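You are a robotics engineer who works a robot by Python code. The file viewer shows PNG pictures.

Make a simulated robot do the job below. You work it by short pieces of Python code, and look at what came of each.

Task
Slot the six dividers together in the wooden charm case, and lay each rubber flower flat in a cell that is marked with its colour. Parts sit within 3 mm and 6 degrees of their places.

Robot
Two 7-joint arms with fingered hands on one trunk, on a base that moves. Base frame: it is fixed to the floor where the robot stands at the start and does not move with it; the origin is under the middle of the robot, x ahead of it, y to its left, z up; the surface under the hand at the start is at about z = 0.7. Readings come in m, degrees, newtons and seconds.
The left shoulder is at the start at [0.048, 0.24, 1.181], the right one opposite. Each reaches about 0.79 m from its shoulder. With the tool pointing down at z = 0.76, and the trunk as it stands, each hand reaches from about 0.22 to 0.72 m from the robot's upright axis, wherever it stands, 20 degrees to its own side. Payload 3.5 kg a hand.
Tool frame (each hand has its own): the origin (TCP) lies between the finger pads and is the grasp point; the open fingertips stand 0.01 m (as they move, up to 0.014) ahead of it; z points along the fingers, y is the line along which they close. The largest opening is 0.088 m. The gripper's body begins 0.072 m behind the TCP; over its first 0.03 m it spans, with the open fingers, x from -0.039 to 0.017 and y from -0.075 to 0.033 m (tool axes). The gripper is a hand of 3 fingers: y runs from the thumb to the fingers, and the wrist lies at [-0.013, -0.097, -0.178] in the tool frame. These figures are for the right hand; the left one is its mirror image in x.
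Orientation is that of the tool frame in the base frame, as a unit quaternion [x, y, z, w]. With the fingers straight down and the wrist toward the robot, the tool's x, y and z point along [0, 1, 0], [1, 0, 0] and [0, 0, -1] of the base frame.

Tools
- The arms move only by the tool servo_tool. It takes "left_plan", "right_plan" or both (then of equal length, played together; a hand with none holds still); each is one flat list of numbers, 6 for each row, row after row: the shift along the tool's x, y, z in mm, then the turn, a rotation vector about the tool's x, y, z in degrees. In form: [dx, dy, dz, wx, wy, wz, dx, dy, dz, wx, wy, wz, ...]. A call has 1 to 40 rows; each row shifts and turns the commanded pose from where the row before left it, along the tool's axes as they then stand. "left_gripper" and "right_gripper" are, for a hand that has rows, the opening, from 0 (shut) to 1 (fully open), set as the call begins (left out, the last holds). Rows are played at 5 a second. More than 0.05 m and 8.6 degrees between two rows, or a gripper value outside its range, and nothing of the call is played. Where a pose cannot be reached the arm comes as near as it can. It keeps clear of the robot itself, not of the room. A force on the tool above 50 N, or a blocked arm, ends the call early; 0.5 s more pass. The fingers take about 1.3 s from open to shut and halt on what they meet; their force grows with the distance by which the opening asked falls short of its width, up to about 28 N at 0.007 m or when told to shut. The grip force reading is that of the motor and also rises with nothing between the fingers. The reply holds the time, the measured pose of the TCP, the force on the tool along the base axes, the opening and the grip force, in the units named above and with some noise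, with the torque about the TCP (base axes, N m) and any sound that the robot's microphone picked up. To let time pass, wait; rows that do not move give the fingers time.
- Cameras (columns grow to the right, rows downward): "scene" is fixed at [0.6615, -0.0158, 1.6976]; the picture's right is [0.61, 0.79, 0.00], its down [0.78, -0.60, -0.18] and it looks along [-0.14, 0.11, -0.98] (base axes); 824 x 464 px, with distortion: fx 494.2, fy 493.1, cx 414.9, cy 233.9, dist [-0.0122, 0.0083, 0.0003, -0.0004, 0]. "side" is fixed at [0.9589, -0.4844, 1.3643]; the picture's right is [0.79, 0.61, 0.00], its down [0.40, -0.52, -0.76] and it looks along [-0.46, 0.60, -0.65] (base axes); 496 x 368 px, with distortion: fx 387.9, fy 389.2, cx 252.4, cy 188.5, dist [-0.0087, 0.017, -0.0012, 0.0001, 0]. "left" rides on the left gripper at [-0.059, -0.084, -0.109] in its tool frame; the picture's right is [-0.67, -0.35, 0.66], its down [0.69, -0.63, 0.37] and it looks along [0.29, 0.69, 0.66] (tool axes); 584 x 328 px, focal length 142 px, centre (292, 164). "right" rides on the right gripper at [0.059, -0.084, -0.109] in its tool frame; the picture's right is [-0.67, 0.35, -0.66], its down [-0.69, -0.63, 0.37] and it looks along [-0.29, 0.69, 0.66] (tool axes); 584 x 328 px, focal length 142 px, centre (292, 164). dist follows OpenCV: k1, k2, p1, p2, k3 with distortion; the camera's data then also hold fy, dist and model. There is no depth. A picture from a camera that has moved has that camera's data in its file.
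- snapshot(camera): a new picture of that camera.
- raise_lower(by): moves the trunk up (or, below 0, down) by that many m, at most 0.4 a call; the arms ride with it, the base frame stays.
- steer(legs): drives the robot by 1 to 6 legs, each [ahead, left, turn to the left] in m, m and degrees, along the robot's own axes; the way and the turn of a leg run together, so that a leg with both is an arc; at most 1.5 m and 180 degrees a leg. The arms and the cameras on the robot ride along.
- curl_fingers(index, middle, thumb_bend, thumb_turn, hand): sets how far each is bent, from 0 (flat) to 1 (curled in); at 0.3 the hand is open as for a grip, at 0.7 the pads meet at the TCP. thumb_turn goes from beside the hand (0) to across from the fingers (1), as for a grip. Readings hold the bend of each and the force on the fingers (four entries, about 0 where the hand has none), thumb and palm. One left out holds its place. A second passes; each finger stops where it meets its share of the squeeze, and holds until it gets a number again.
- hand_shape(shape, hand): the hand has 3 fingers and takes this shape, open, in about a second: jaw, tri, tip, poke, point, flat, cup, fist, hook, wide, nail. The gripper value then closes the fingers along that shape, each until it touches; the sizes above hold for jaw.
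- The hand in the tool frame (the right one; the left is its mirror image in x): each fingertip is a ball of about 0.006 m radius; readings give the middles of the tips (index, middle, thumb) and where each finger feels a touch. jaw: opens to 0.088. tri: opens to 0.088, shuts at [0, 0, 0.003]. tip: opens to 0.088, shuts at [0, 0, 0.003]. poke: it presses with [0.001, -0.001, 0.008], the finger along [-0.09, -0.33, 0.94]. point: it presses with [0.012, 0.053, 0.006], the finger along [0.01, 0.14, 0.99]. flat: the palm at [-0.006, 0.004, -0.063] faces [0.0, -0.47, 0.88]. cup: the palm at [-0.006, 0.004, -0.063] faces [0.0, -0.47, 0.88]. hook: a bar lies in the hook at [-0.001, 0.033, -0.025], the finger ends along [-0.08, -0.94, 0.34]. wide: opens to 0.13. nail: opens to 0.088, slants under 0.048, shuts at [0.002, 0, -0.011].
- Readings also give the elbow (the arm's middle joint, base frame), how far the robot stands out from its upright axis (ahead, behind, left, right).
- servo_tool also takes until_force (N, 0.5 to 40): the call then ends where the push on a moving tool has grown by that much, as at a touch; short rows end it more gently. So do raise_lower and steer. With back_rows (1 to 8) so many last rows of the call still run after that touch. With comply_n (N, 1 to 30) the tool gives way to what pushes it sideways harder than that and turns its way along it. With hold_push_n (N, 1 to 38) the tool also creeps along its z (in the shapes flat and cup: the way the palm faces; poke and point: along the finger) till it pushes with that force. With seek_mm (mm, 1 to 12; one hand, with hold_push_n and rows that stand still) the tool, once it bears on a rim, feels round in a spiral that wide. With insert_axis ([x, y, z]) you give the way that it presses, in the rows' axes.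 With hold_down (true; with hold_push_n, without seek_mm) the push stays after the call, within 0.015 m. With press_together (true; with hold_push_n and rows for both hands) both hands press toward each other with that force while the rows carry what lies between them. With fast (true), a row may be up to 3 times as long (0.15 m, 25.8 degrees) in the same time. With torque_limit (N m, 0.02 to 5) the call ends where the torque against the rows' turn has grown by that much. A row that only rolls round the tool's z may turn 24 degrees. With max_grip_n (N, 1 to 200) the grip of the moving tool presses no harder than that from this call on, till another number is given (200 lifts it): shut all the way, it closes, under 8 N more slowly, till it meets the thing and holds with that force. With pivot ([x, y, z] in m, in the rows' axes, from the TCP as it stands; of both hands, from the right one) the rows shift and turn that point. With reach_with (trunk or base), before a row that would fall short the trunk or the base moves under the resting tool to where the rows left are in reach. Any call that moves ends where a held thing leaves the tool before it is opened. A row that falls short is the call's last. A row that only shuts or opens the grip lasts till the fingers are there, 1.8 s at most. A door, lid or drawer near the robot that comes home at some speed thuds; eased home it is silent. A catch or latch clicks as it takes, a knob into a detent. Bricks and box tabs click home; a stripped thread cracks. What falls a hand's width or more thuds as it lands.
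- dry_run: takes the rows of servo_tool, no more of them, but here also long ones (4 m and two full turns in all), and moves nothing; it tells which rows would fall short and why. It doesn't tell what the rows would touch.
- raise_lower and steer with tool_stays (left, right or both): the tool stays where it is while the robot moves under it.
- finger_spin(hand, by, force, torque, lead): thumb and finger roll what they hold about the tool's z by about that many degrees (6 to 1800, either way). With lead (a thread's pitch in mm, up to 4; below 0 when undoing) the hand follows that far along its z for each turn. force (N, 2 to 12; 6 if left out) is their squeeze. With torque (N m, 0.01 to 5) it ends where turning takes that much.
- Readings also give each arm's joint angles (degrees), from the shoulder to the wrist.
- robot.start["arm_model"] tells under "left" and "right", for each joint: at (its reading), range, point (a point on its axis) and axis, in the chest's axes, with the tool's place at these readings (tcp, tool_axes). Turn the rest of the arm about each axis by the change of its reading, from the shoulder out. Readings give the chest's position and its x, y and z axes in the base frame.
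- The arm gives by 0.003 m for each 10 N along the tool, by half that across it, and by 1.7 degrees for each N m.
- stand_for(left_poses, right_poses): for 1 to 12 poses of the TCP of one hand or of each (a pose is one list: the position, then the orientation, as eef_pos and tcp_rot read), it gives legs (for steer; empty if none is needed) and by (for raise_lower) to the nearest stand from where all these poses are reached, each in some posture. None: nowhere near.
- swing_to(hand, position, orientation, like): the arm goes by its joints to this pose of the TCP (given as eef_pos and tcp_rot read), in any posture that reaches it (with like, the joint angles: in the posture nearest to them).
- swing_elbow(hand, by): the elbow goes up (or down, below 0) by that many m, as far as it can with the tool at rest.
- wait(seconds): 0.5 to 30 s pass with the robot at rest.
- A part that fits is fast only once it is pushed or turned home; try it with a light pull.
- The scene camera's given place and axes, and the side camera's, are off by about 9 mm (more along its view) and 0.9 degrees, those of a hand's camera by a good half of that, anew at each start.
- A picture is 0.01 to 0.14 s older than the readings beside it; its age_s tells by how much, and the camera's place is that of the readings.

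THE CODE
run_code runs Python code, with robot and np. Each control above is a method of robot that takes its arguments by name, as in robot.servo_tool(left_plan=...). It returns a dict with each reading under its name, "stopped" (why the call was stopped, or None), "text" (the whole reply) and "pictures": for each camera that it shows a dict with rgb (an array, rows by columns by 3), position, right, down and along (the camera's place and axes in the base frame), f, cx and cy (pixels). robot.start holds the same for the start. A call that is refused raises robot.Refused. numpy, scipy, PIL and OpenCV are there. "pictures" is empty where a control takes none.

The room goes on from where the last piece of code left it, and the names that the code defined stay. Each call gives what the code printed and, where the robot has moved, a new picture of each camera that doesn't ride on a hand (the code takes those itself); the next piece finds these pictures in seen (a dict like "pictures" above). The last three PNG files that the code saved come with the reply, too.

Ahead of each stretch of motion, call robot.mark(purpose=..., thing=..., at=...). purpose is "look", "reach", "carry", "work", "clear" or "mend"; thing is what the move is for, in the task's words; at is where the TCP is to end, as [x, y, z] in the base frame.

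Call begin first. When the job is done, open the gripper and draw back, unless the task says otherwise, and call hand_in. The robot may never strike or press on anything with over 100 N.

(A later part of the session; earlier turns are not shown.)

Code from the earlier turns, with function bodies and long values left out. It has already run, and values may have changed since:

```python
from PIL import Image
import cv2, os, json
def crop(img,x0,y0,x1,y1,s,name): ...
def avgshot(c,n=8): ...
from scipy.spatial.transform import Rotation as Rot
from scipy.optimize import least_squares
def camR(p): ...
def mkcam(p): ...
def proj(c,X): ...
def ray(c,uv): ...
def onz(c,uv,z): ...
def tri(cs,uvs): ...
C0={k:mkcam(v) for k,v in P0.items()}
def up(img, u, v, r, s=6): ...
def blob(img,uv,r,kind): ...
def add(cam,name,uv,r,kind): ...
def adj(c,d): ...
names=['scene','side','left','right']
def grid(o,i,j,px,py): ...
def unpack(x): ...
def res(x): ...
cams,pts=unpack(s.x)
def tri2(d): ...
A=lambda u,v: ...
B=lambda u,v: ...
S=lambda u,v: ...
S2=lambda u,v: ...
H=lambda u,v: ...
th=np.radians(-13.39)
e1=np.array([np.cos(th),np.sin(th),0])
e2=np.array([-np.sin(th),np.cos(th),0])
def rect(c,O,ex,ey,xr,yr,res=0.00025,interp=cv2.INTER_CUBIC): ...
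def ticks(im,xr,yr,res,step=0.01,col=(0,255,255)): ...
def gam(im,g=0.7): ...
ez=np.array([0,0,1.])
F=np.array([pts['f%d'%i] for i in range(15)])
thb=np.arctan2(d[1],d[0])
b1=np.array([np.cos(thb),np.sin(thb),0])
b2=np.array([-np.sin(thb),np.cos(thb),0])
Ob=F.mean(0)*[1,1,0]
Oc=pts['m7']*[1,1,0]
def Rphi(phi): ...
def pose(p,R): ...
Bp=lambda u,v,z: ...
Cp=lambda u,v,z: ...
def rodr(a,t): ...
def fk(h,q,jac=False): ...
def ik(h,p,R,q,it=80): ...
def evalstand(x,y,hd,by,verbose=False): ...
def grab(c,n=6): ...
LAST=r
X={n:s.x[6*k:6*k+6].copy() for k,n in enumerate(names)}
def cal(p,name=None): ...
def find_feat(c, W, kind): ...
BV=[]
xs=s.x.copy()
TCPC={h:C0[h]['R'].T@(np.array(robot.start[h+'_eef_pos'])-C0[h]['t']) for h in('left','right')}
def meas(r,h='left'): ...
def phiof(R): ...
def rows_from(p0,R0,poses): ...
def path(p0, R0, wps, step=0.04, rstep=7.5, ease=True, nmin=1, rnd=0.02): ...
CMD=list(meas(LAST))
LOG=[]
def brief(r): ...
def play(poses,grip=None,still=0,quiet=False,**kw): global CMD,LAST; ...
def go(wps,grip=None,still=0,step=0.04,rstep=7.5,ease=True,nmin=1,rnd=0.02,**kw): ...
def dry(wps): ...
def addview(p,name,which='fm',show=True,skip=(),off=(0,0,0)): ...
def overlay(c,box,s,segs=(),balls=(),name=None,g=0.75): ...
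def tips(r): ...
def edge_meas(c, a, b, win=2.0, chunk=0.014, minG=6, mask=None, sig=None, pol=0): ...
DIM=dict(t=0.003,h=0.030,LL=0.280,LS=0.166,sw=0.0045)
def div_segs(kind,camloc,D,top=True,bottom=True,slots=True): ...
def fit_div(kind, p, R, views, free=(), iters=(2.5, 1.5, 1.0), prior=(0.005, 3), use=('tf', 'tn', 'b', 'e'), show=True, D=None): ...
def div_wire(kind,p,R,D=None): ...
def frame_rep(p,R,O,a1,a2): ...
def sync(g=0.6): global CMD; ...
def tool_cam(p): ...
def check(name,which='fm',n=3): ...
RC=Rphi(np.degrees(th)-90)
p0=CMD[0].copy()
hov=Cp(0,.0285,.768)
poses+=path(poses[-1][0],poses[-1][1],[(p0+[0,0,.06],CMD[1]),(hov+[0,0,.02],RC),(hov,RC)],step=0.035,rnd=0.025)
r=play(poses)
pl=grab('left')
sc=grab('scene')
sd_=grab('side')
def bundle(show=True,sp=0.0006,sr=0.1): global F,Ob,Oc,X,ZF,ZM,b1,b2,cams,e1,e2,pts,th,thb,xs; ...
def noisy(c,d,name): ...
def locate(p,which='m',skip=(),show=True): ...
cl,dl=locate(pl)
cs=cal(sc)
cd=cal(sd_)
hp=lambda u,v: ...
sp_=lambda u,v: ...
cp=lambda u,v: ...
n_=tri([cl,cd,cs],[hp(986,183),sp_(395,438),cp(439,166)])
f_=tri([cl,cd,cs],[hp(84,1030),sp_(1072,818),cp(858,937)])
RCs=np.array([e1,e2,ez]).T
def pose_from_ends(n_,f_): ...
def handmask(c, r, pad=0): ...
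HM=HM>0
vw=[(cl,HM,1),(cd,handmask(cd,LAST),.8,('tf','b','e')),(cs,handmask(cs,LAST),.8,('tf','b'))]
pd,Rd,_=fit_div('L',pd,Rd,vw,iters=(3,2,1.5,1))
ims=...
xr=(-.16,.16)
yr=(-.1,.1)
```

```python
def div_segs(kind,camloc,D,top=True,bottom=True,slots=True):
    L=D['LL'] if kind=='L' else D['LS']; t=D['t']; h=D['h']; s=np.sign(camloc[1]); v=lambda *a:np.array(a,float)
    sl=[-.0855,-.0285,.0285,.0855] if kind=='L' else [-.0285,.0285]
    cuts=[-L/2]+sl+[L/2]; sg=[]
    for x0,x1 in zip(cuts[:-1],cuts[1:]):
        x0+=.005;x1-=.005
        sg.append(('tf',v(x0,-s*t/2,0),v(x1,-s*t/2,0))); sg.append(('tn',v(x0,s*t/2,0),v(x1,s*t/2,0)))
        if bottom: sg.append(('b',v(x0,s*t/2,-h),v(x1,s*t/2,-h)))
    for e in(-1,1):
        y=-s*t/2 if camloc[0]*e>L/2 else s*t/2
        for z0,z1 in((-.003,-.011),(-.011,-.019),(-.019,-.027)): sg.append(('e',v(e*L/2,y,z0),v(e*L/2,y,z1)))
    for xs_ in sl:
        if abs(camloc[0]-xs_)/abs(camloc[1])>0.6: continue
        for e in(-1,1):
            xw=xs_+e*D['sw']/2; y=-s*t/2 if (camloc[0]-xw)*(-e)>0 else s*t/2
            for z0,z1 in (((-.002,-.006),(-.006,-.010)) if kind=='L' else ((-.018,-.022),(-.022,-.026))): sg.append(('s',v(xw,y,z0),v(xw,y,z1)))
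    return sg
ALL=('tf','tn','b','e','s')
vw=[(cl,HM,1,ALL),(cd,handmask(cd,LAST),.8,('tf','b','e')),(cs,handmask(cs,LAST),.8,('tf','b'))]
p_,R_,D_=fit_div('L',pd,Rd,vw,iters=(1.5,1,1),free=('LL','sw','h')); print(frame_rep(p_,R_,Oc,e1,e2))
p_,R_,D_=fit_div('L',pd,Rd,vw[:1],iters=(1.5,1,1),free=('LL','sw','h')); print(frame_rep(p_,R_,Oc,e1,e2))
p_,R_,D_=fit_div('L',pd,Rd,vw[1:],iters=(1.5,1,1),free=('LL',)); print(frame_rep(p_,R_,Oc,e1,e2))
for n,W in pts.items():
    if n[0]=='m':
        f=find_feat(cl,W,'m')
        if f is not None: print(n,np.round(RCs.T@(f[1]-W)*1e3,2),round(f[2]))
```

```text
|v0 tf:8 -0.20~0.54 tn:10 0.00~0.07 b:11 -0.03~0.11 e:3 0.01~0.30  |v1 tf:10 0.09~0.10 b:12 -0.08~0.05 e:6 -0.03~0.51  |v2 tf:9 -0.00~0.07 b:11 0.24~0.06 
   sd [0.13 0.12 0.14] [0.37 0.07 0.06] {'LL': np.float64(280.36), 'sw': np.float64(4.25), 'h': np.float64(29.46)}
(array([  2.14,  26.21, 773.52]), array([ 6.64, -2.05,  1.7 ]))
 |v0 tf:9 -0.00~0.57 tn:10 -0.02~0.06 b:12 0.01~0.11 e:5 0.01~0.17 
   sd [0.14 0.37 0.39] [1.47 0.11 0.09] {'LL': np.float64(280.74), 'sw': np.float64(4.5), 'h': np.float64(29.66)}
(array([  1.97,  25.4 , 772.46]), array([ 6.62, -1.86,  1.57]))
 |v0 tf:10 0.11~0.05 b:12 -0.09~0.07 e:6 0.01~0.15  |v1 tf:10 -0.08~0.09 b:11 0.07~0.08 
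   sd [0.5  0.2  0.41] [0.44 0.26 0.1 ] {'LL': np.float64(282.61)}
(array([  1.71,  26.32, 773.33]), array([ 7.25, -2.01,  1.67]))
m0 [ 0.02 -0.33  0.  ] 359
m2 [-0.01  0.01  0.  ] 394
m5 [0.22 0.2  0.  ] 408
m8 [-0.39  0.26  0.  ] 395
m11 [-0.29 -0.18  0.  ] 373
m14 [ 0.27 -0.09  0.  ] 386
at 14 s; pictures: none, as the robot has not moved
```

```python
DIM.update(t=0.0031,h=0.0296,LL=0.2805,sw=0.0043)
pd,Rd,_=fit_div('L',pd,Rd,vw,iters=(1,1),show=False)
def hand_for(pt,Rt):
    Rr=Rt@Rd.T; return pt+Rr@(CMD[0]-pd),Rr@CMD[1]
def move_div(pt,Rt,via=(),**kw):
    global pd,Rd
    wps=[hand_for(*v) for v in via]+[hand_for(pt,Rt)]; m0=meas(LAST)
    r=go(wps,**kw)
    if r['stopped']:
        m1=meas(r); Rr=m1[1]@m0[1].T; pd=m1[0]+Rr@(pd-m0[0]); Rd=Rr@Rd
    else: pd,Rd=np.array(pt),Rt
    return r
def corners(kind,p,R):
    L=DIM['LL'] if kind=='L' else DIM['LS']
    return [np.round(RCs.T@(p+R@np.array([e*L/2,0,-DIM['h']])-Oc)*1e3,1) for e in(-1,1)]
def see_div(kind,iters=(2,1.5,1,1),pics=True,skip=(),uses=None,prior=(0.003,2)):
    global pd,Rd,cl,cs,cd,pl,sc,sd_
    pl=grab('left'); sc=grab('scene',3); sd_=grab('side',3)
    cl,dl=locate(pl,skip=skip); cs=cal(sc); cd=cal(sd_)
    u=uses or [ALL,('tf','b','e'),('tf','b')]
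    vw=[(cl,HM,1,u[0]),(cd,handmask(cd,LAST),.8,u[1]),(cs,handmask(cs,LAST),.8,u[2])]
    pd,Rd,_=fit_div(kind,pd,Rd,vw,iters=iters,prior=prior)
    Rr=Rd if kind=='L' else Rd@Rot.from_euler('z',-90,degrees=True).as_matrix()
    print(frame_rep(pd,Rr,Oc,e1,e2),'bottom corners',corners(kind,pd,Rd))
    if pics:
        w=div_wire(kind,pd,Rd)
        overlay(cl,(200,30,480,310),4,w,name='a.png')
        a=overlay(cd,(250,120,400,230),6,w); b=overlay(cs,(420,140,580,320),660/180,w)
        Image.fromarray(np.hstack([a,b[:660]])).save('b.png')
move_div(Cp(0,.0285,.7655),RCs,nmin=4,rstep=3)
see_div('L')
```

```text
t 15.1 stop None | p [0.6251 0.2643 0.7604] phi -105.09 meas-cmd [-0.4 -0.2  0.6] [0.08 0.16 0.12] | F [-0.1, 0.5, 0.4] T [0.0, 0.01, -0.01] w 0.0001 g 28.3 ff [17.6, 8.8, 0.0, 0.0, 26.5, 0.0] elb [0.3885, 0.3358, 0.9278]
   >> left joints allow a turn about the tool's z of: [160.0, -280.0]
locate 6 [0.18 0.01 0.05] [ 0.38 -0.99 -0.43] rms px 0.15
 |v0 tf:9 -0.25~0.54 tn:11 0.02~0.11 b:10 -0.04~0.14 e:3 -0.04~0.08  |v1 tf:10 0.07~0.04 b:12 -0.09~0.12 e:6 0.00~0.26  |v2 tf:11 -0.02~0.13 b:11 0.11~0.08 
   sd [0.12 0.1  0.1 ] [0.25 0.06 0.05] {}
(array([  0.44,  29.81, 766.13]), array([ 0.45,  0.4 , -1.25])) bottom corners [array([-140. ,   33.1,  737.5]), array([140.4,  27. , 735.5])]
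at 15 s; pictures: scene, side, a.png, b.png
```

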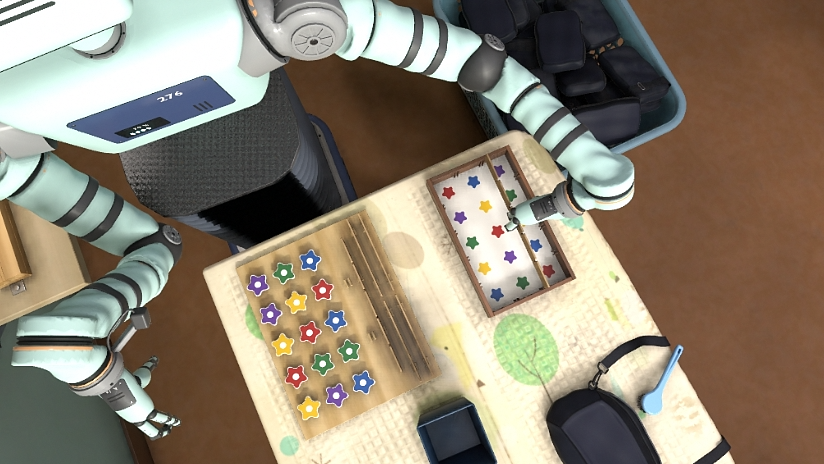

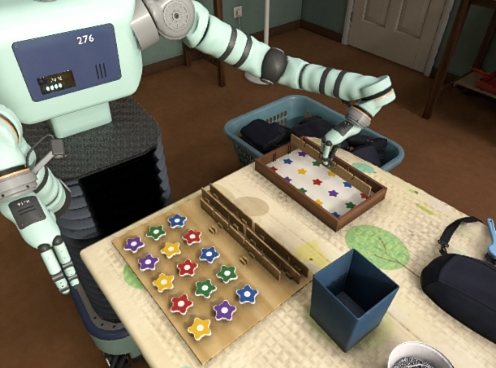

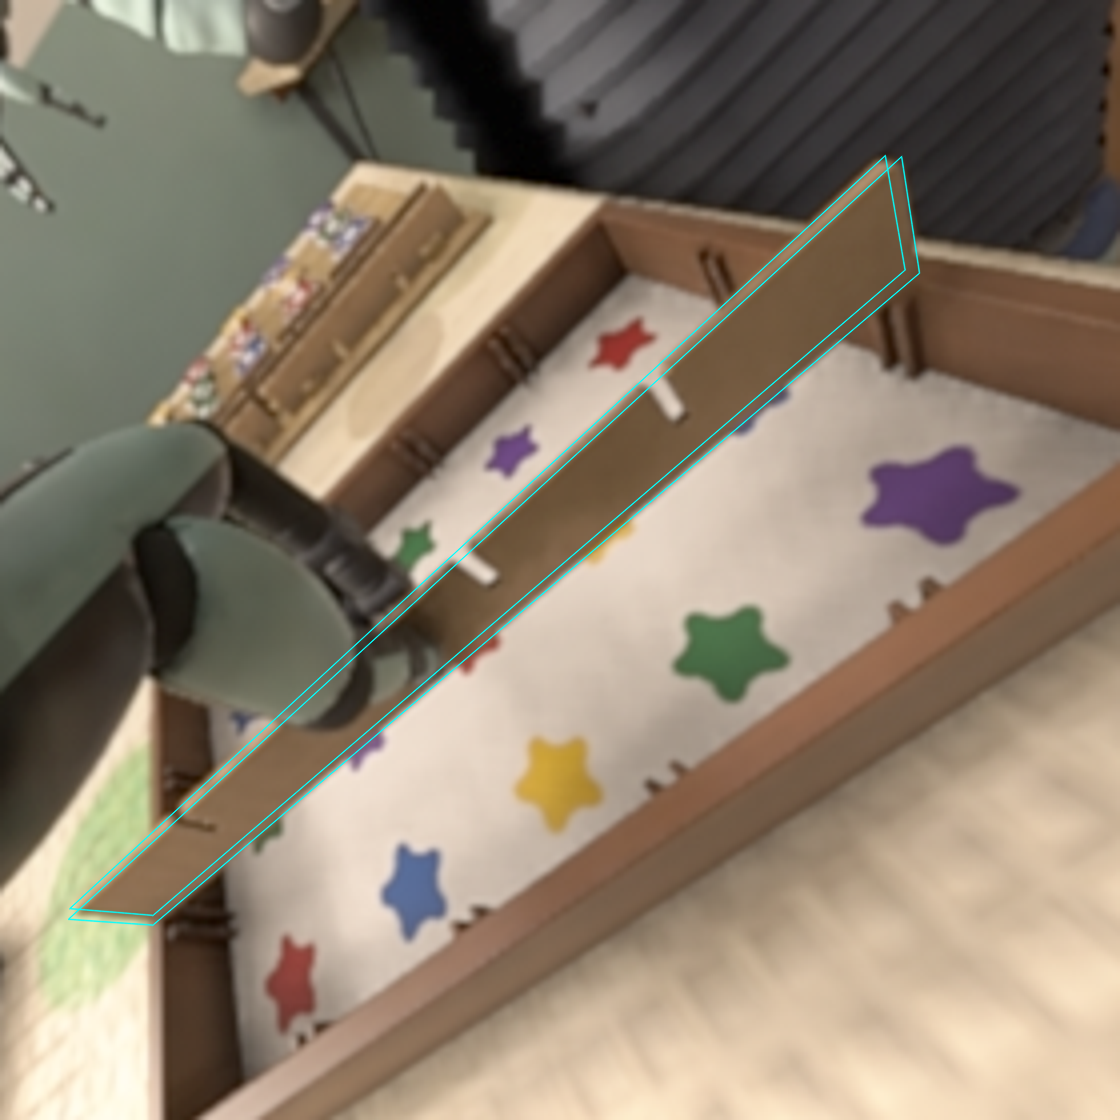

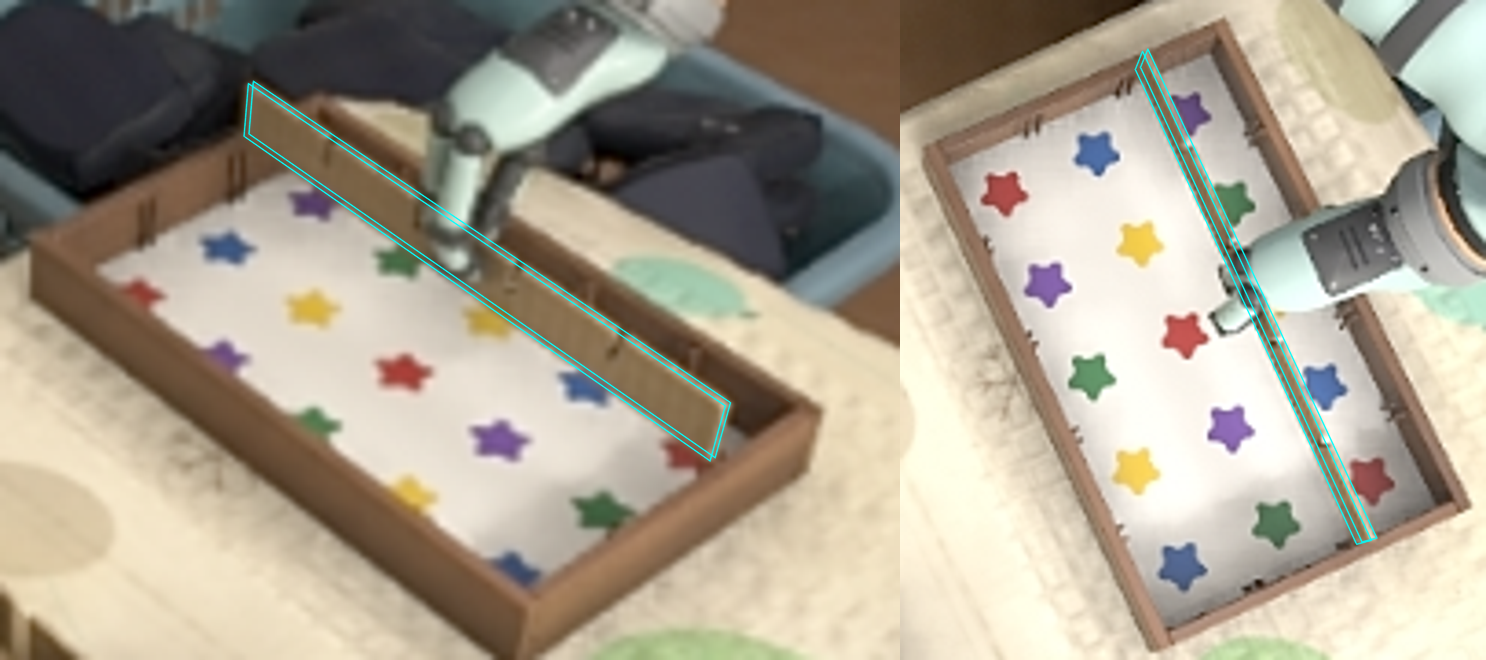

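```python
print(LAST['left_fingertips'])
r=robot.wait(seconds=0.6); LAST=r; brief(r); print(r['left_fingertips'])
see_div('L',pics=False)
```

```text
[[-0.0058, 0.0043, 0.0032], [0.0104, 0.0045, 0.0023], [0.0, -0.0043, 0.0023]]
t 15.7 stop None | p [0.625  0.2647 0.7603] phi -105.09 meas-cmd [-0.5  0.2  0.5] [0.2  0.14 0.11] | F [-0.3, 0.9, 0.3] T [0.0, 0.02, 0.04] w 0.0001 g 28.2 ff [17.7, 8.8, 0.0, 0.1, 26.3, 0.1] elb [0.3885, 0.3358, 0.9278]
[[-0.0058, 0.0043, 0.0032], [0.0104, 0.0045, 0.0023], [0.0, -0.0043, 0.0023]]
locate 6 [0.18 0.05 0.05] [ 0.35 -0.91 -0.43] rms px 0.16
 |v0 tf:9 -0.18~0.45 tn:11 0.03~0.03 b:11 -0.07~0.20 e:4 0.10~0.22  |v1 tf:10 0.07~0.04 b:13 -0.09~0.16 e:6 -0.00~0.29  |v2 tf:11 -0.04~0.17 b:11 0.12~0.08 
   sd [0.12 0.1  0.11] [0.27 0.06 0.05] {}
(array([  0.14,  30.25, 766.06]), array([ 0.57,  0.47, -1.35])) bottom corners [array([-140.3,   33.9,  737.6]), array([140.1,  27.3, 735.3])]
at 16 s; pictures: scene, side
```

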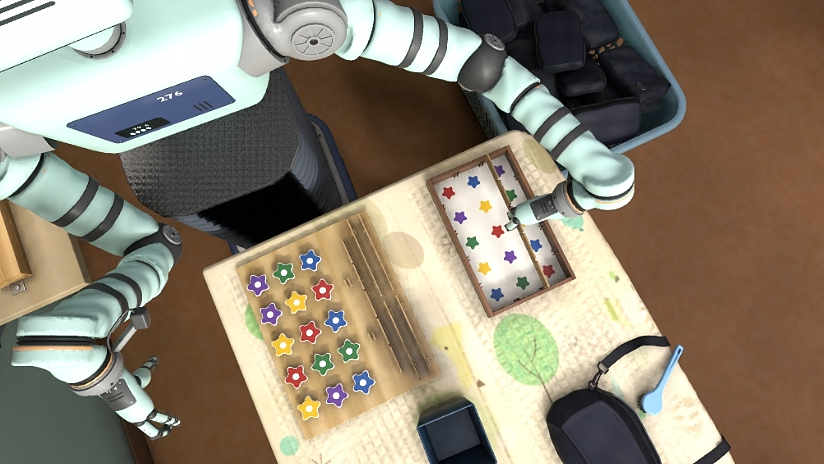

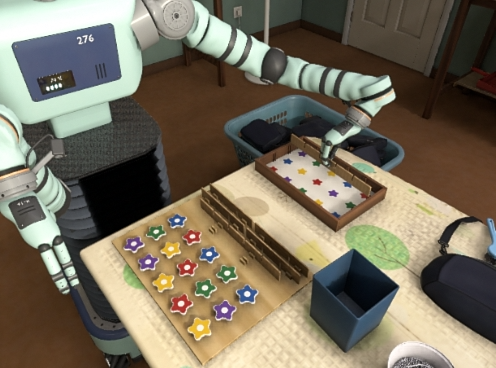

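```python
move_div(Cp(0,.0285,.7635),RCs,nmin=2,still=2)
print(LAST['left_fingertips'])
see_div('L')
```

```text
t 16.7 stop None | p [0.6263 0.2627 0.7564] phi -103.83 meas-cmd [ 1.3 -0.1 -0.8] [0.15 0.05 0.09] | F [0.8, 0.4, 0.2] T [-0.01, -0.01, 0.0] w 0.0001 g 28.3 ff [17.7, 8.8, 0.1, 0.0, 26.4, 0.0] elb [0.3803, 0.335, 0.9222]
   >> left joints allow a turn about the tool's z of: [160.0, -280.0]
[[-0.0058, 0.0043, 0.0032], [0.0104, 0.0045, 0.0023], [0.0, -0.0043, 0.0023]]
locate 6 [ 0.15 -0.04  0.  ] [ 1.05 -1.75  0.2 ] rms px 0.15
 |v0 tf:9 -0.18~0.39 tn:9 0.02~0.07 b:11 -0.06~0.14 e:1 -0.00~0.00  |v1 tf:10 0.07~0.03 b:13 -0.10~0.09 e:6 -0.02~0.17  |v2 tf:10 -0.04~0.12 b:11 0.11~0.12 
   sd [0.12 0.1  0.1 ] [0.27 0.06 0.05] {}
(array([  0.13,  28.53, 762.8 ]), array([ 0.26, -0.15,  0.01])) bottom corners [array([-140. ,   28.6,  732.8]), array([140.5,  28.7, 733.6])]
at 17 s; pictures: scene, side, a.png, b.png
```

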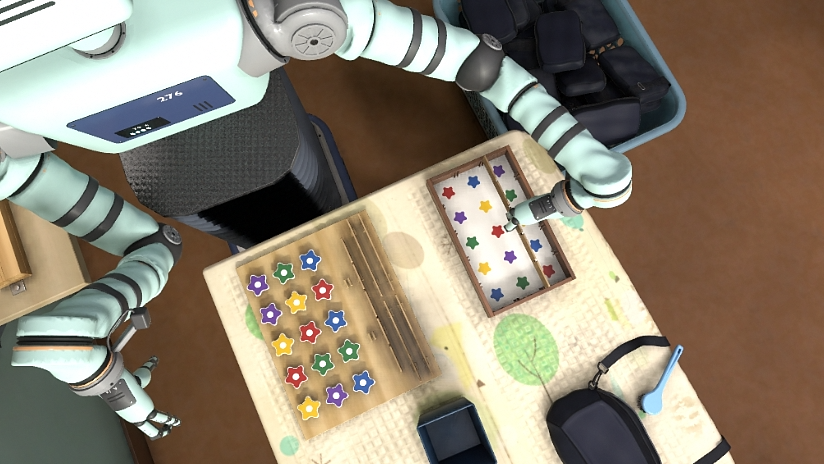

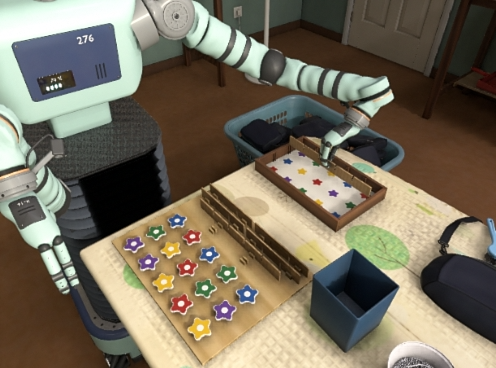

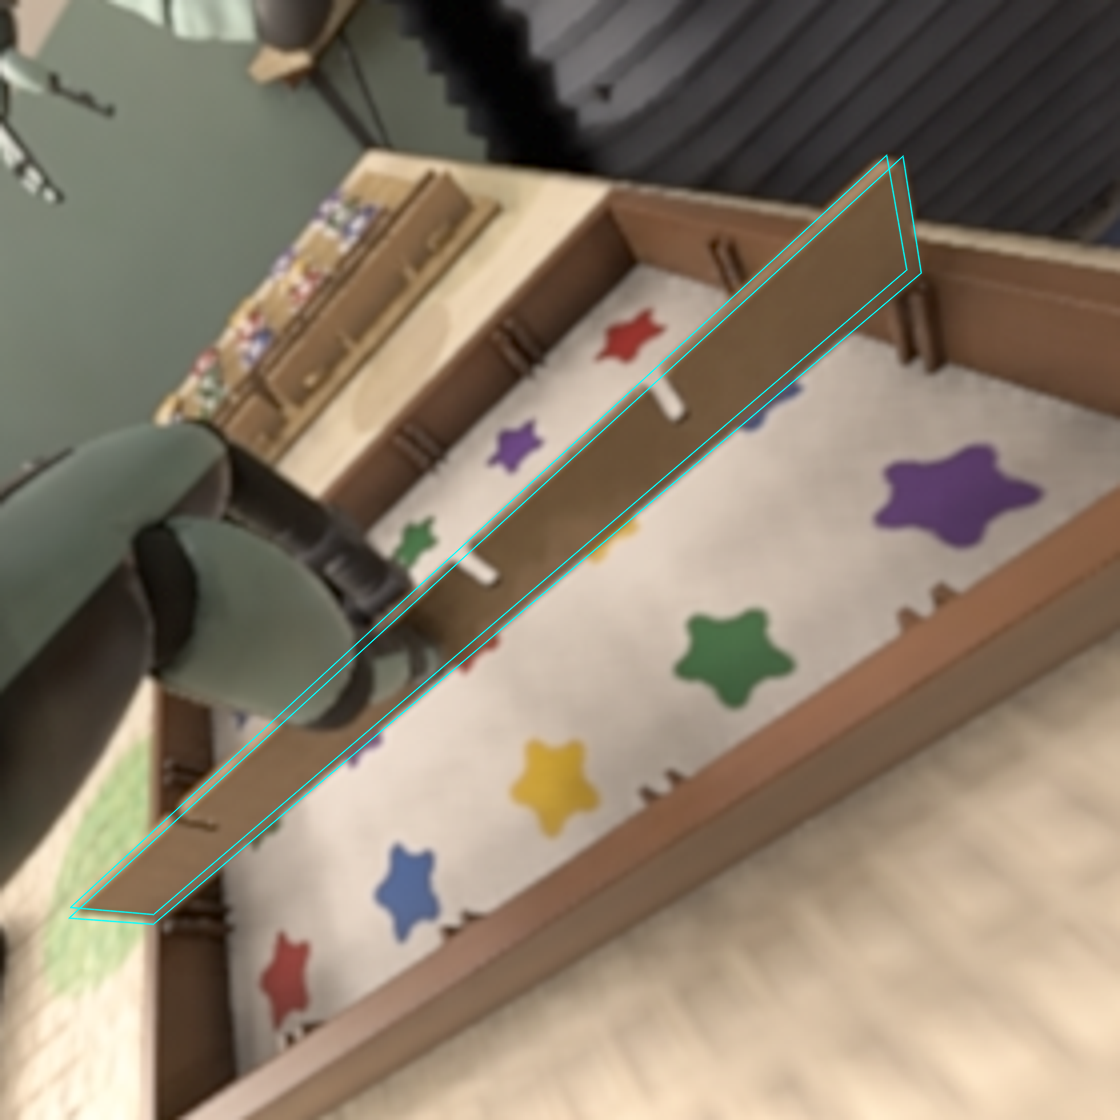

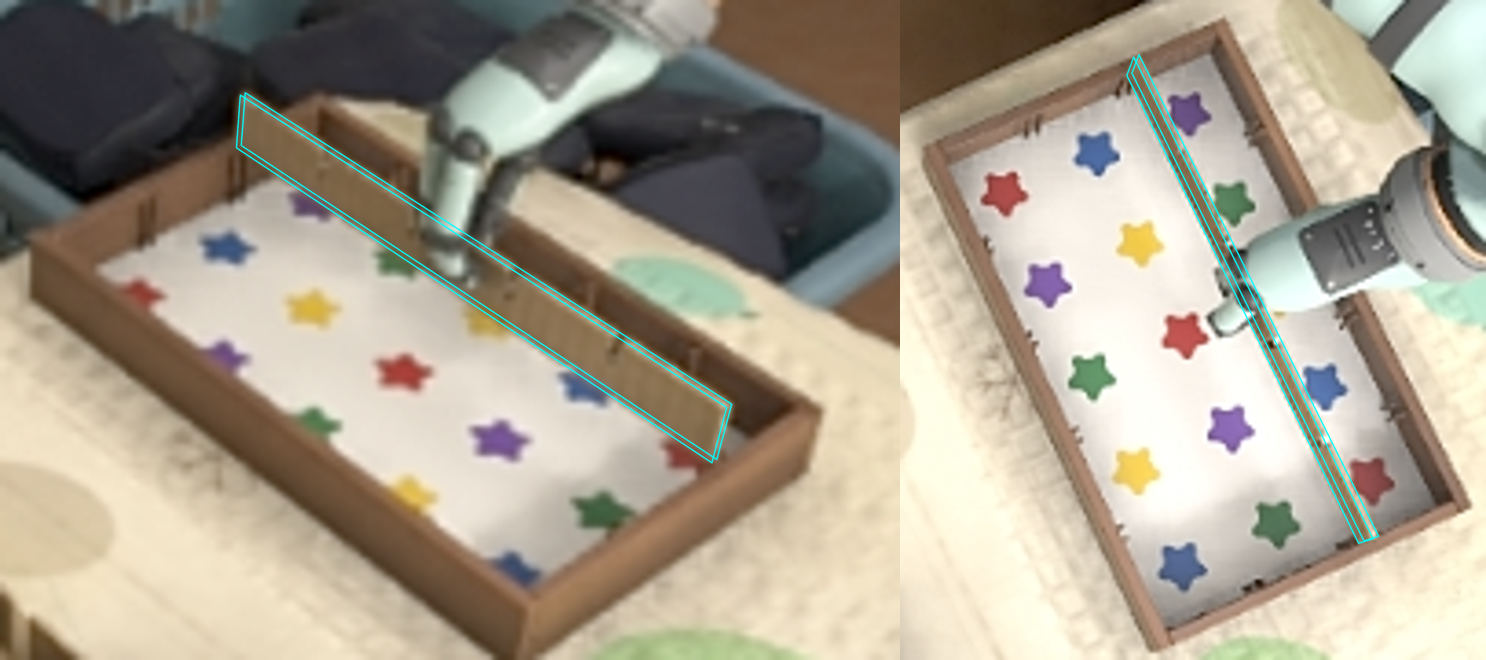

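```python
move_div(Cp(0,.0285,.7538),RCs,nmin=4,until_force=4)
see_div('L')
```

```text
t 17.8 stop None | p [0.6255 0.2641 0.7486] phi -103.71 meas-cmd [0.7 1.4 0.4] [-0.05  0.25  0.18] | F [-0.6, 0.2, 0.0] T [0.01, 0.0, -0.01] w 0.0001 g 27.9 ff [17.8, 8.7, 0.1, 0.0, 26.6, 0.1] elb [0.3836, 0.3308, 0.9209]
   >> left joints allow a turn about the tool's z of: [160.0, -270.0]
locate 5 [ 0.05 -0.1   0.03] [ 1.95 -0.85 -0.38] rms px 0.09
 |v0 tf:9 -0.38~0.50 tn:9 0.04~0.05 b:13 -0.07~0.14 e:5 0.14~0.98  |v1 tf:11 0.05~0.06 b:12 -0.08~0.07 e:6 -0.13~0.28  |v2 tf:10 -0.04~0.09 b:11 0.13~0.03 
   sd [0.09 0.09 0.1 ] [0.24 0.06 0.04] {}
(array([  0.2 ,  28.28, 754.95]), array([-0.18,  0.1 , -0.13])) bottom corners [array([-140.1,   28.5,  725.6]), array([140.4,  27.9, 725.1])]
at 18 s; pictures: scene, side, a.png, b.png
```

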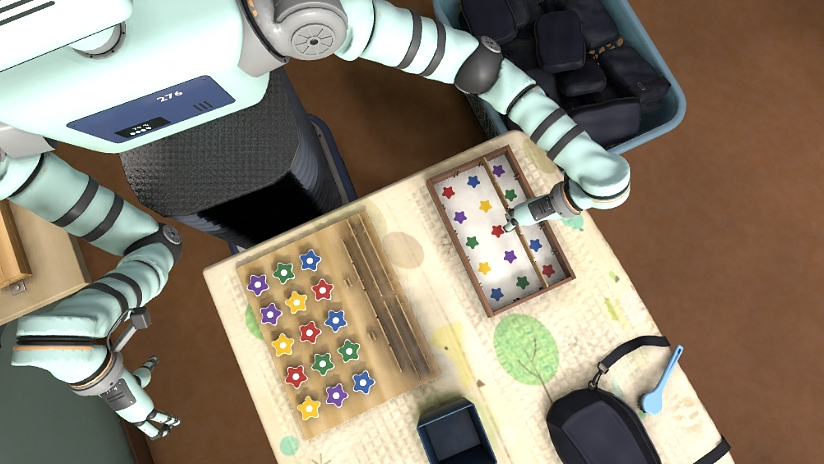

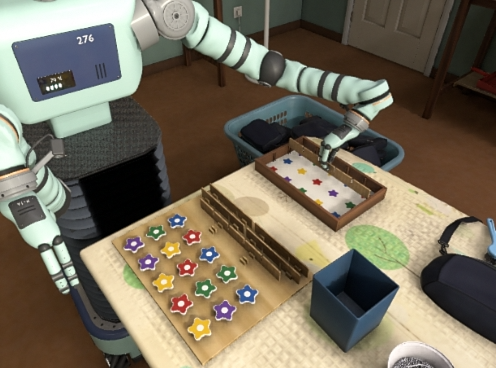

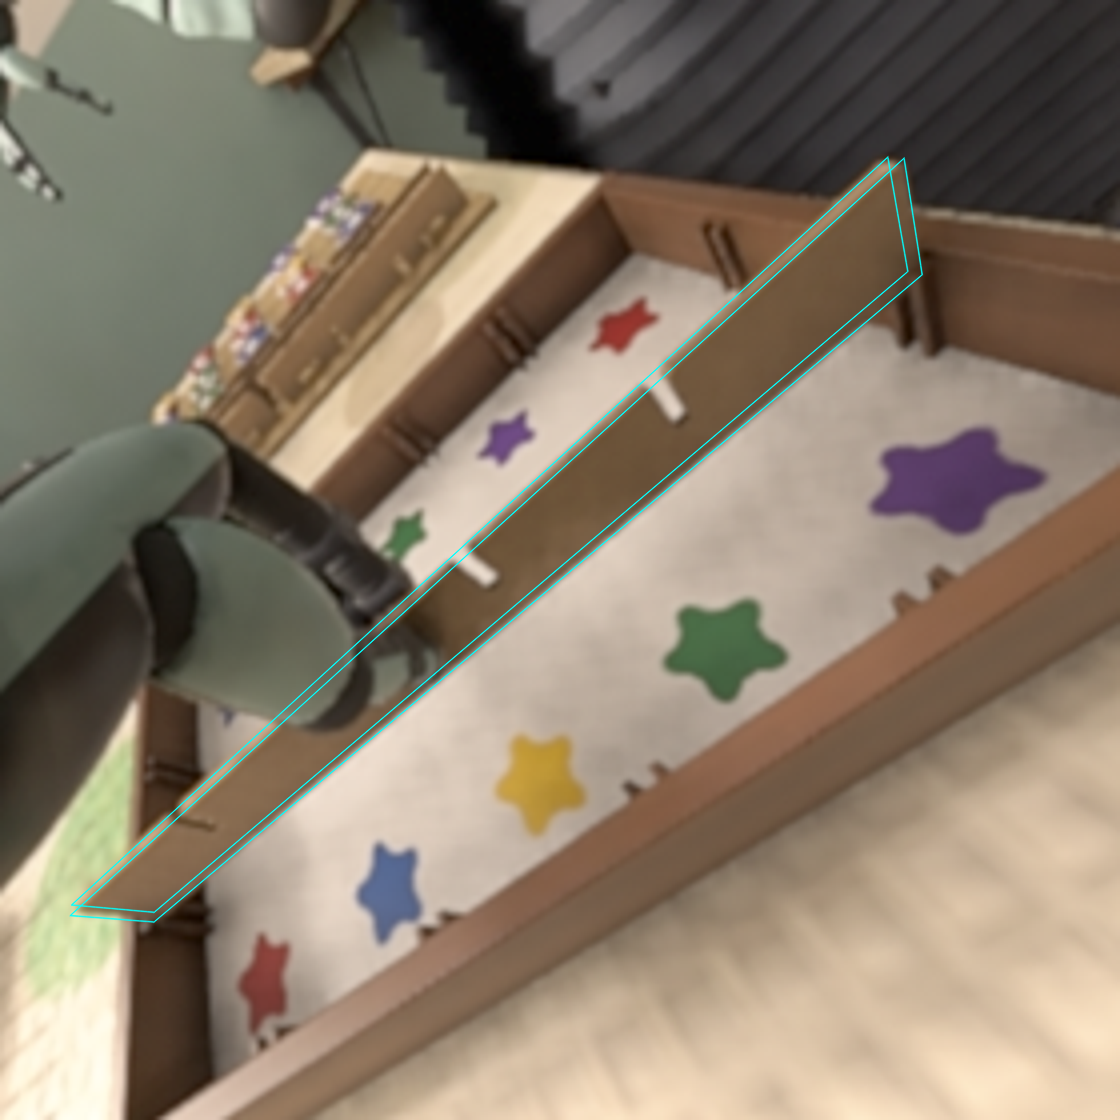

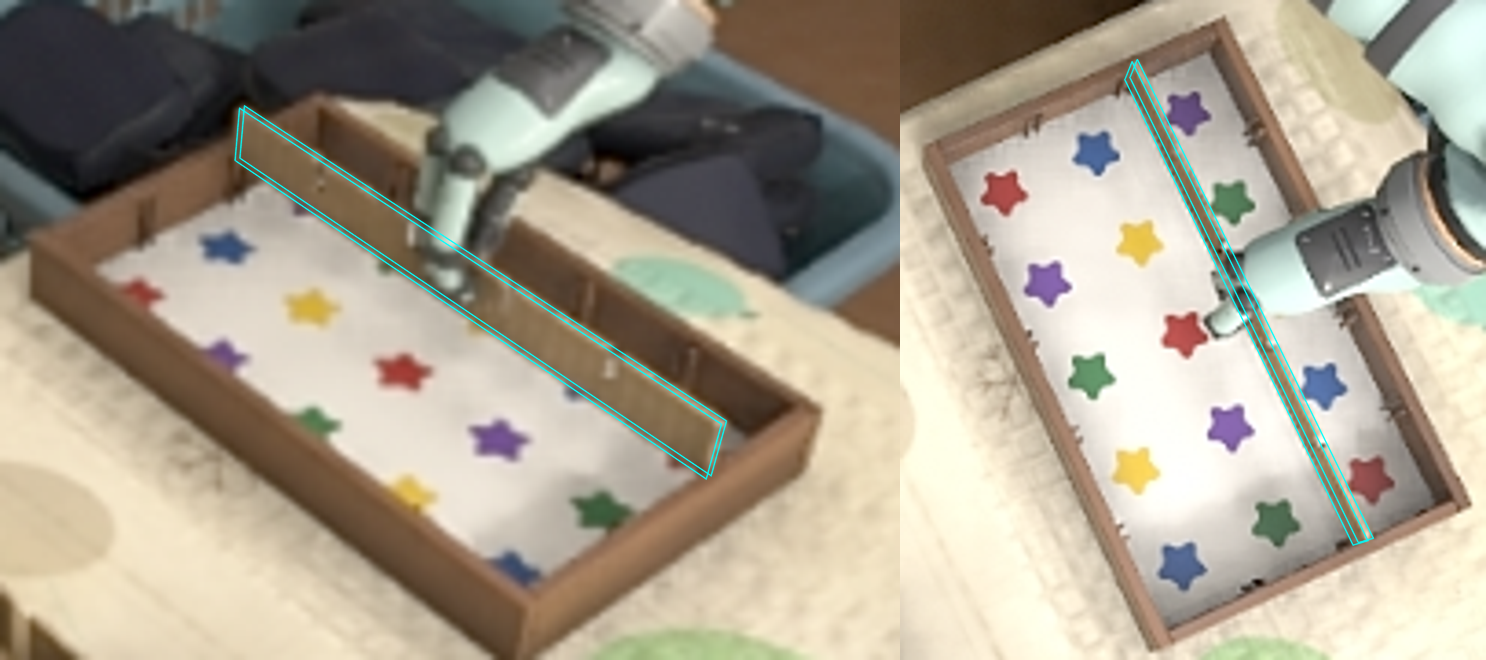

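```python
robot.mark(purpose='work',thing='first long divider',at=list(Cp(0,.0285,.7255)))
tp=CMD[0]+[0,0,-0.028]
r=go([(tp,CMD[1])],step=0.004,ease=False,until_force=8)
pd=Cp(0,.0285,.7316); Rd=RCs.copy()
see_div('L')
check('scene');
```

```text
t 20.0 stop stopped in row 7 (left hand): the force on the tool changed by as much as was asked; the commanded pose now lies on the row's line, as far along as the tool got | p [0.6256 0.264  0.7257] phi -103.71 meas-cmd [0.8 1.3 5.5] [-0.05  0.25  0.18] | F [0.0, 0.5, 3.2] T [-0.01, -0.01, 0.0] w 0.0001 g 27.9 ff [18.8, 9.3, 0.0, 0.0, 28.0, 0.0] elb [0.3871, 0.3239, 0.9112]
   >> left joints allow a turn about the tool's z of: [160.0, -270.0]
   >> stopped in row 7 (left hand): the force on the tool changed by as much as was asked; the commanded pose now lies on the row's line, as far along as the tool got
locate 3 [ 0.   -0.05 -0.03] [2.21 0.14 0.83] rms px 0.08
 |v0 tf:10 -0.21~0.53 tn:11 0.10~0.16 b:13 -0.03~0.04 e:4 0.49~0.17  |v1 tf:11 0.07~0.66 b:13 0.03~0.16 e:6 0.18~0.22  |v2 tf:10 -0.11~0.06 b:11 0.04~0.06 
   sd [0.1  0.12 0.11] [0.24 0.08 0.06] {}
(array([  0.58,  28.14, 731.71]), array([-0.61,  0.05,  0.02])) bottom corners [array([-139.7,   27.8,  702.2]), array([140.8,  27.9, 702. ])]
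scene f 15 [-0.03 -0.01] [0.09 0.11]
scene m 13 [-0.51  0.06] [0.1  0.28]
at 20 s; pictures: scene, side, a.png, b.png
```

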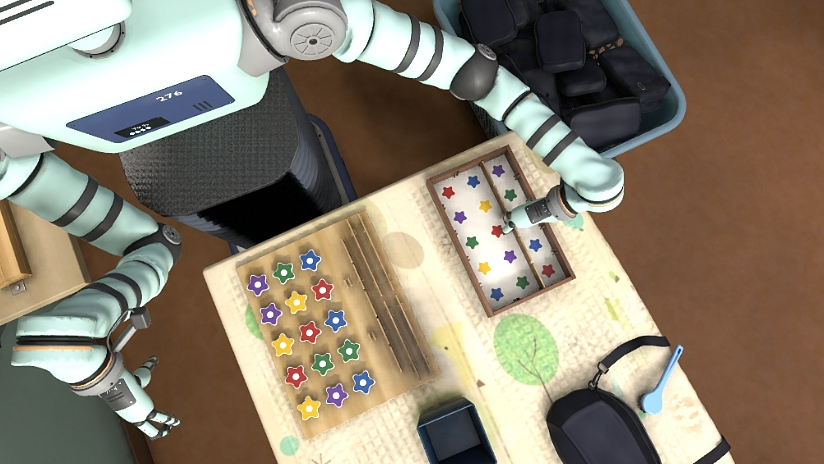

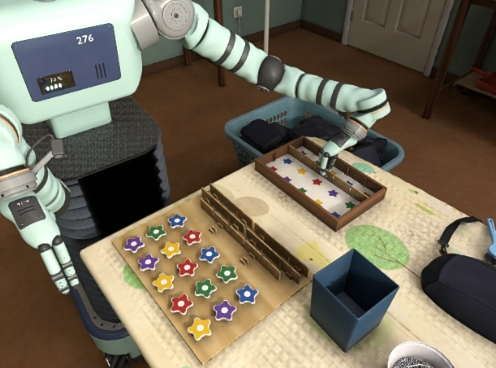

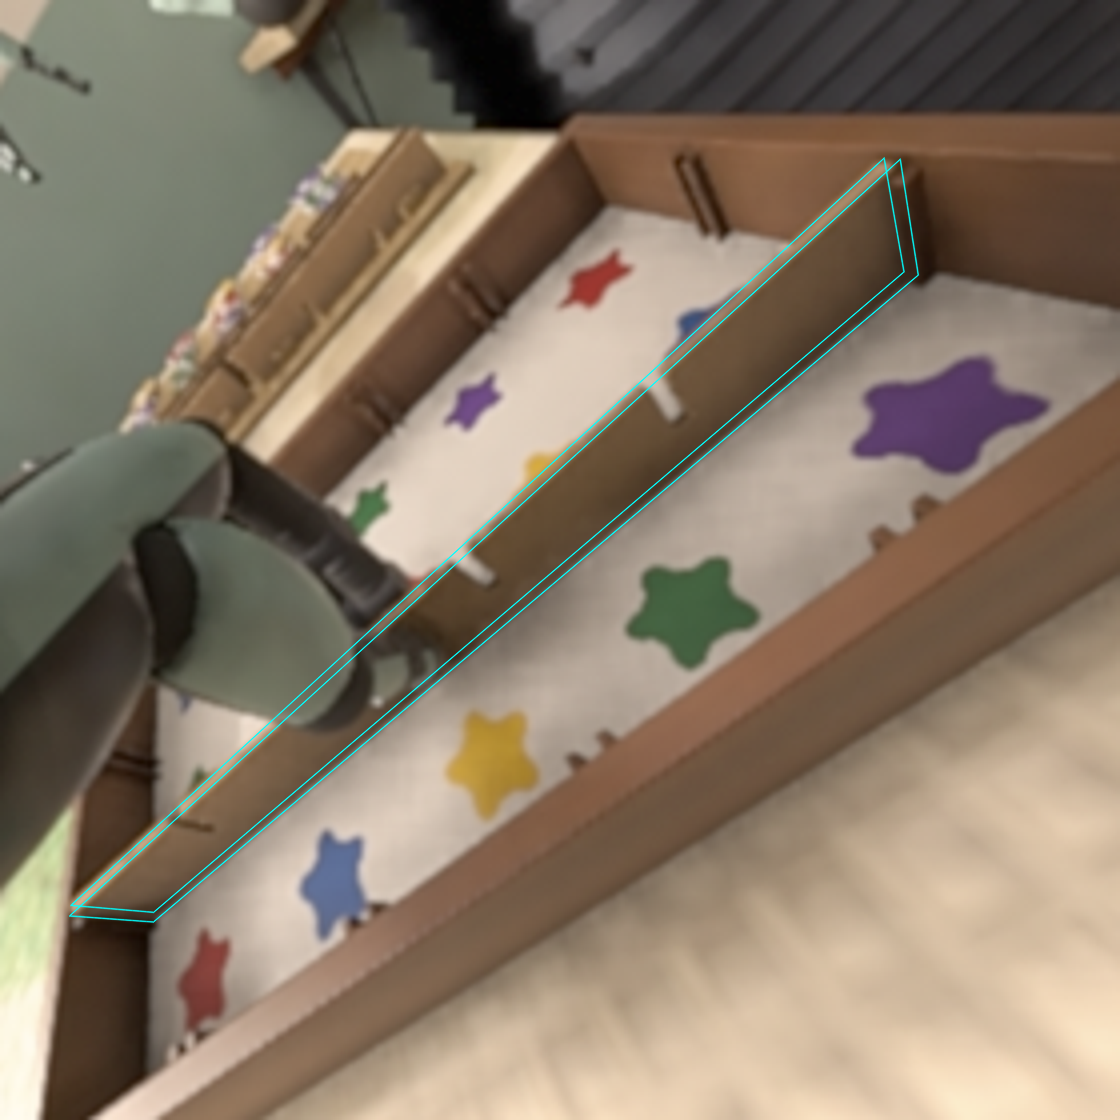

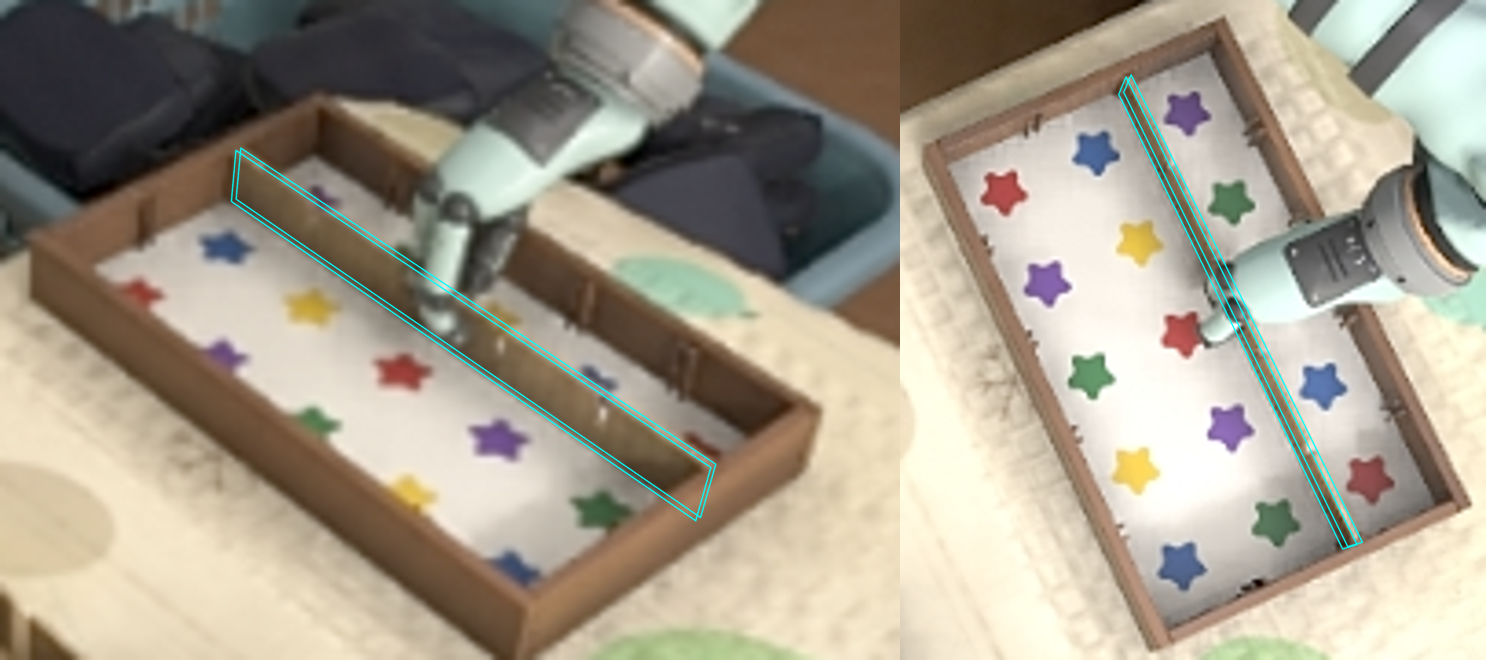

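```python
RCT=C0['left']['R'].T@meas(robot.start)[1]   # tool axes in the camera frame
def cam2tcp(c): return c['t']+c['R']@TCPC['left'],c['R']@RCT
def uncal(c):
    d=X['left']; c=dict(c); c['t']=c['t']-c['R']@d[3:]; c['R']=c['R']@Rot.from_rotvec(-d[:3]).as_matrix(); return c
def track_case(p=None,show=True):
    global Oc,th,e1,e2,RCs,pts
    p=p or grab('scene',3); c=cal(p); A_=[];B_=[]
    for i in range(15):
        f=find_feat(c,pts['m%d'%i],'m')
        if f is not None: A_.append(((i//3-2)*.057,(i%3-1)*.057)); B_.append(f[1][:2])
    A_=np.array(A_);B_=np.array(B_)
    def rs(x):
        R=np.array([[np.cos(x[2]),-np.sin(x[2])],[np.sin(x[2]),np.cos(x[2])]]); return ((A_@R.T+x[:2]-B_)/0.00015).ravel()
    so=least_squares(rs,[Oc[0],Oc[1],th],loss='soft_l1',x_scale=.001); x=so.x
    if show: print('case',len(A_),'shift',np.round((x[:2]-Oc[:2])*1e3,2),round(np.degrees(x[2]-th),3),'rms mm',round(np.sqrt(np.mean(so.fun**2))*.15,2))
    set_case(x)
def set_case(x):
    global Oc,th,e1,e2,RCs,pts
    Oc=np.array([x[0],x[1],0]); th=x[2]; e1=np.array([np.cos(th),np.sin(th),0]); e2=np.array([-np.sin(th),np.cos(th),0]); RCs=np.array([e1,e2,ez]).T
    for i in range(15): pts['m%d'%i]=Cp((i//3-2)*.057,(i%3-1)*.057,ZM)
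track_case()
print('reading',meas(LAST)[0],'picture',cam2tcp(mkcam(pl))[0],'located',cam2tcp(uncal(locate(pl)[0]))[0],'cmd',LOG[-1][0])
p2=grab('left',1); print(cam2tcp(mkcam(p2))[0]); print(robot.snapshot(camera='left')['text'])
print(TCPC, C0['left']['R'].T@(meas(robot.start)[1]@np.array([.059,.084,.109])))
```

```text
case 13 shift [-0.55  0.16] 0.046 rms mm 0.21
locate 3 [ 0.   -0.03  0.  ] [1.64 0.26 0.82] rms px 0.09
reading [0.6256 0.264  0.7257] picture [0.6235 0.2625 0.7264] located [0.6252 0.2628 0.7272] cmd [0.6248 0.2627 0.7202]
[0.6235 0.2625 0.7264]
taken
{'left': array([0.002 , 0.0264, 0.147 ]), 'right': array([-0.0045,  0.0283,  0.1463])} [0.0028 0.0274 0.1472]
at 20 s; pictures: none, as the robot has not moved
```

```python
TCPC['left']=np.array([0.0026,0.0272,0.1472])
CMD=[np.r_[LOG[-1][0][:2],0.725],LOG[-1][1].copy()]
# in-hand pose of the divider, from the aligned state
HD_p=LOG[-2][1].T@(Bp(0,0,0)*0+np.array([0.6196,0.2347,0])+0.0283*e2+0.7545*ez-LOG[-2][0]); HD_R=LOG[-2][1].T@RCs
print(HD_p*1e3,Rot.from_matrix(Rphi(np.degrees(th)-90).T@LOG[-2][1]).as_rotvec(degrees=True))
def play(poses,grip=None,still=0,quiet=False,pre=0,**kw):
    global LAST,CMD
    rows=[0.]*6*pre+rows_from(CMD[0],CMD[1],poses)+[0.]*6*still
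    if grip is not None: kw['left_gripper']=float(grip)
    st=(CMD[0].copy(),CMD[1].copy())
    r=robot.servo_tool(left_plan=rows,**kw); LAST=r
    if poses: CMD=[poses[-1][0].copy(),poses[-1][1].copy()]
    if r['stopped'] and poses and 'back_rows' not in kw:
        pm=meas(r)[0]; best=None; seq=[st]+list(poses)
        for (a,Ra),(b,Rb) in zip(seq[:-1],seq[1:]):
            d=b-a; t=np.clip((pm-a)@d/(d@d+1e-12),0,1); q=a+t*d; e=np.linalg.norm(q-pm)
            if best is None or e<best[0]: best=(e,q,Rot.from_rotvec(t*Rot.from_matrix(Rb@Ra.T).as_rotvec()).as_matrix()@Ra)
        CMD=[best[1],best[2]]
    if not quiet or r['stopped']: brief(r)
    LOG.append((CMD[0].copy(),CMD[1].copy(),meas(r),r['stopped']))
    return r
def brief(r):
    p,R=meas(r); dR=np.degrees(Rot.from_matrix(R@CMD[1].T).as_rotvec())
    print('t',r['time'],'stop',(r['stopped'] or '')[:90],'| p',p,'phi %.2f'%phiof(R),'m-c',np.round((p-CMD[0])*1e3,1),np.round(dR,2),'| F',r['left_ft_force'],'w',r['left_width'],'g',r['left_grip_force'],'ff',r['left_finger forces'],'elbz',r['left_elbow'][2])
    known=('time','left_','right_','trunk','robot x','stands','chest','left joints allow','stopped in')
    for l in r['text'].split('\n'):
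        if not l.startswith(known): print('   >>',l)
def leave_and_reach(tgt,Rt,thing,nextthing,grip=0.12,zs=0.772):
    p0=CMD[0].copy(); R0=CMD[1].copy()
    robot.mark(purpose='clear',thing=thing,at=[p0[0],p0[1],0.75])
    play(path(p0,R0,[(np.r_[p0[:2],0.748],R0)],step=0.012,ease=False),grip=grip,pre=1)
    robot.mark(purpose='reach',thing=nextthing,at=list(tgt))
    poses=path(CMD[0],CMD[1],[(np.r_[p0[:2],zs],R0),(np.r_[tgt[:2],zs+.005],Rt),(np.r_[tgt[:2],0.75],Rt)],step=0.045,rnd=0.025)
    poses+=path(poses[-1][0],Rt,[(tgt,Rt)],step=0.008,ease=False)
    return play(poses,still=1)
RB=Rphi(np.degrees(thb)-90)
r=leave_and_reach(Bp(-.0005,.130,.7285),RB,'first long divider','second long divider')
pl=grab('left'); cl,_=locate(pl,'f')
RBd=np.array([b1,b2,ez]).T
print(frame_rep(*cam2tcp(uncal(cl)),Ob,b1,b2))
overlay(cl,(220,50,460,280),4.5,div_wire('L',Bp(-.0005,.13,.7325),RBd),balls=tips(LAST),name='a.png')
track_case()
```

```text
[ 1.2346  0.977  -6.2752] [-7.3792 -1.562   0.699 ]
t 21.9 stop  | p [0.6246 0.2633 0.7477] phi -103.69 m-c [-0.2  0.6 -0.3] [0.07 0.23 0.19] | F [0.3, -0.5, -0.1] w 0.0119 g 0.1 ff [0.0, 0.0, 0.0, 0.0, 0.1, 0.1] elbz 0.9204
t 25.1 stop  | p [ 0.5819 -0.0531  0.7272] phi -102.29 m-c [-0.4  0.2 -1.3] [-0.1   0.13 -0.11] | F [-0.8, 0.9, 0.2] w 0.0119 g 0.0 ff [0.0, 0.1, 0.1, 0.0, 0.0, 0.0] elbz 0.834
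locate 4 [-0.03  0.01 -0.01] [0.06 0.09 0.71] rms px 0.03
(array([ -1.33, 129.89, 727.95]), array([179.92,   0.22,  -0.18]))
case 15 shift [0.03 0.05] -0.024 rms mm 0.18
at 25 s; pictures: scene, side, a.png
```

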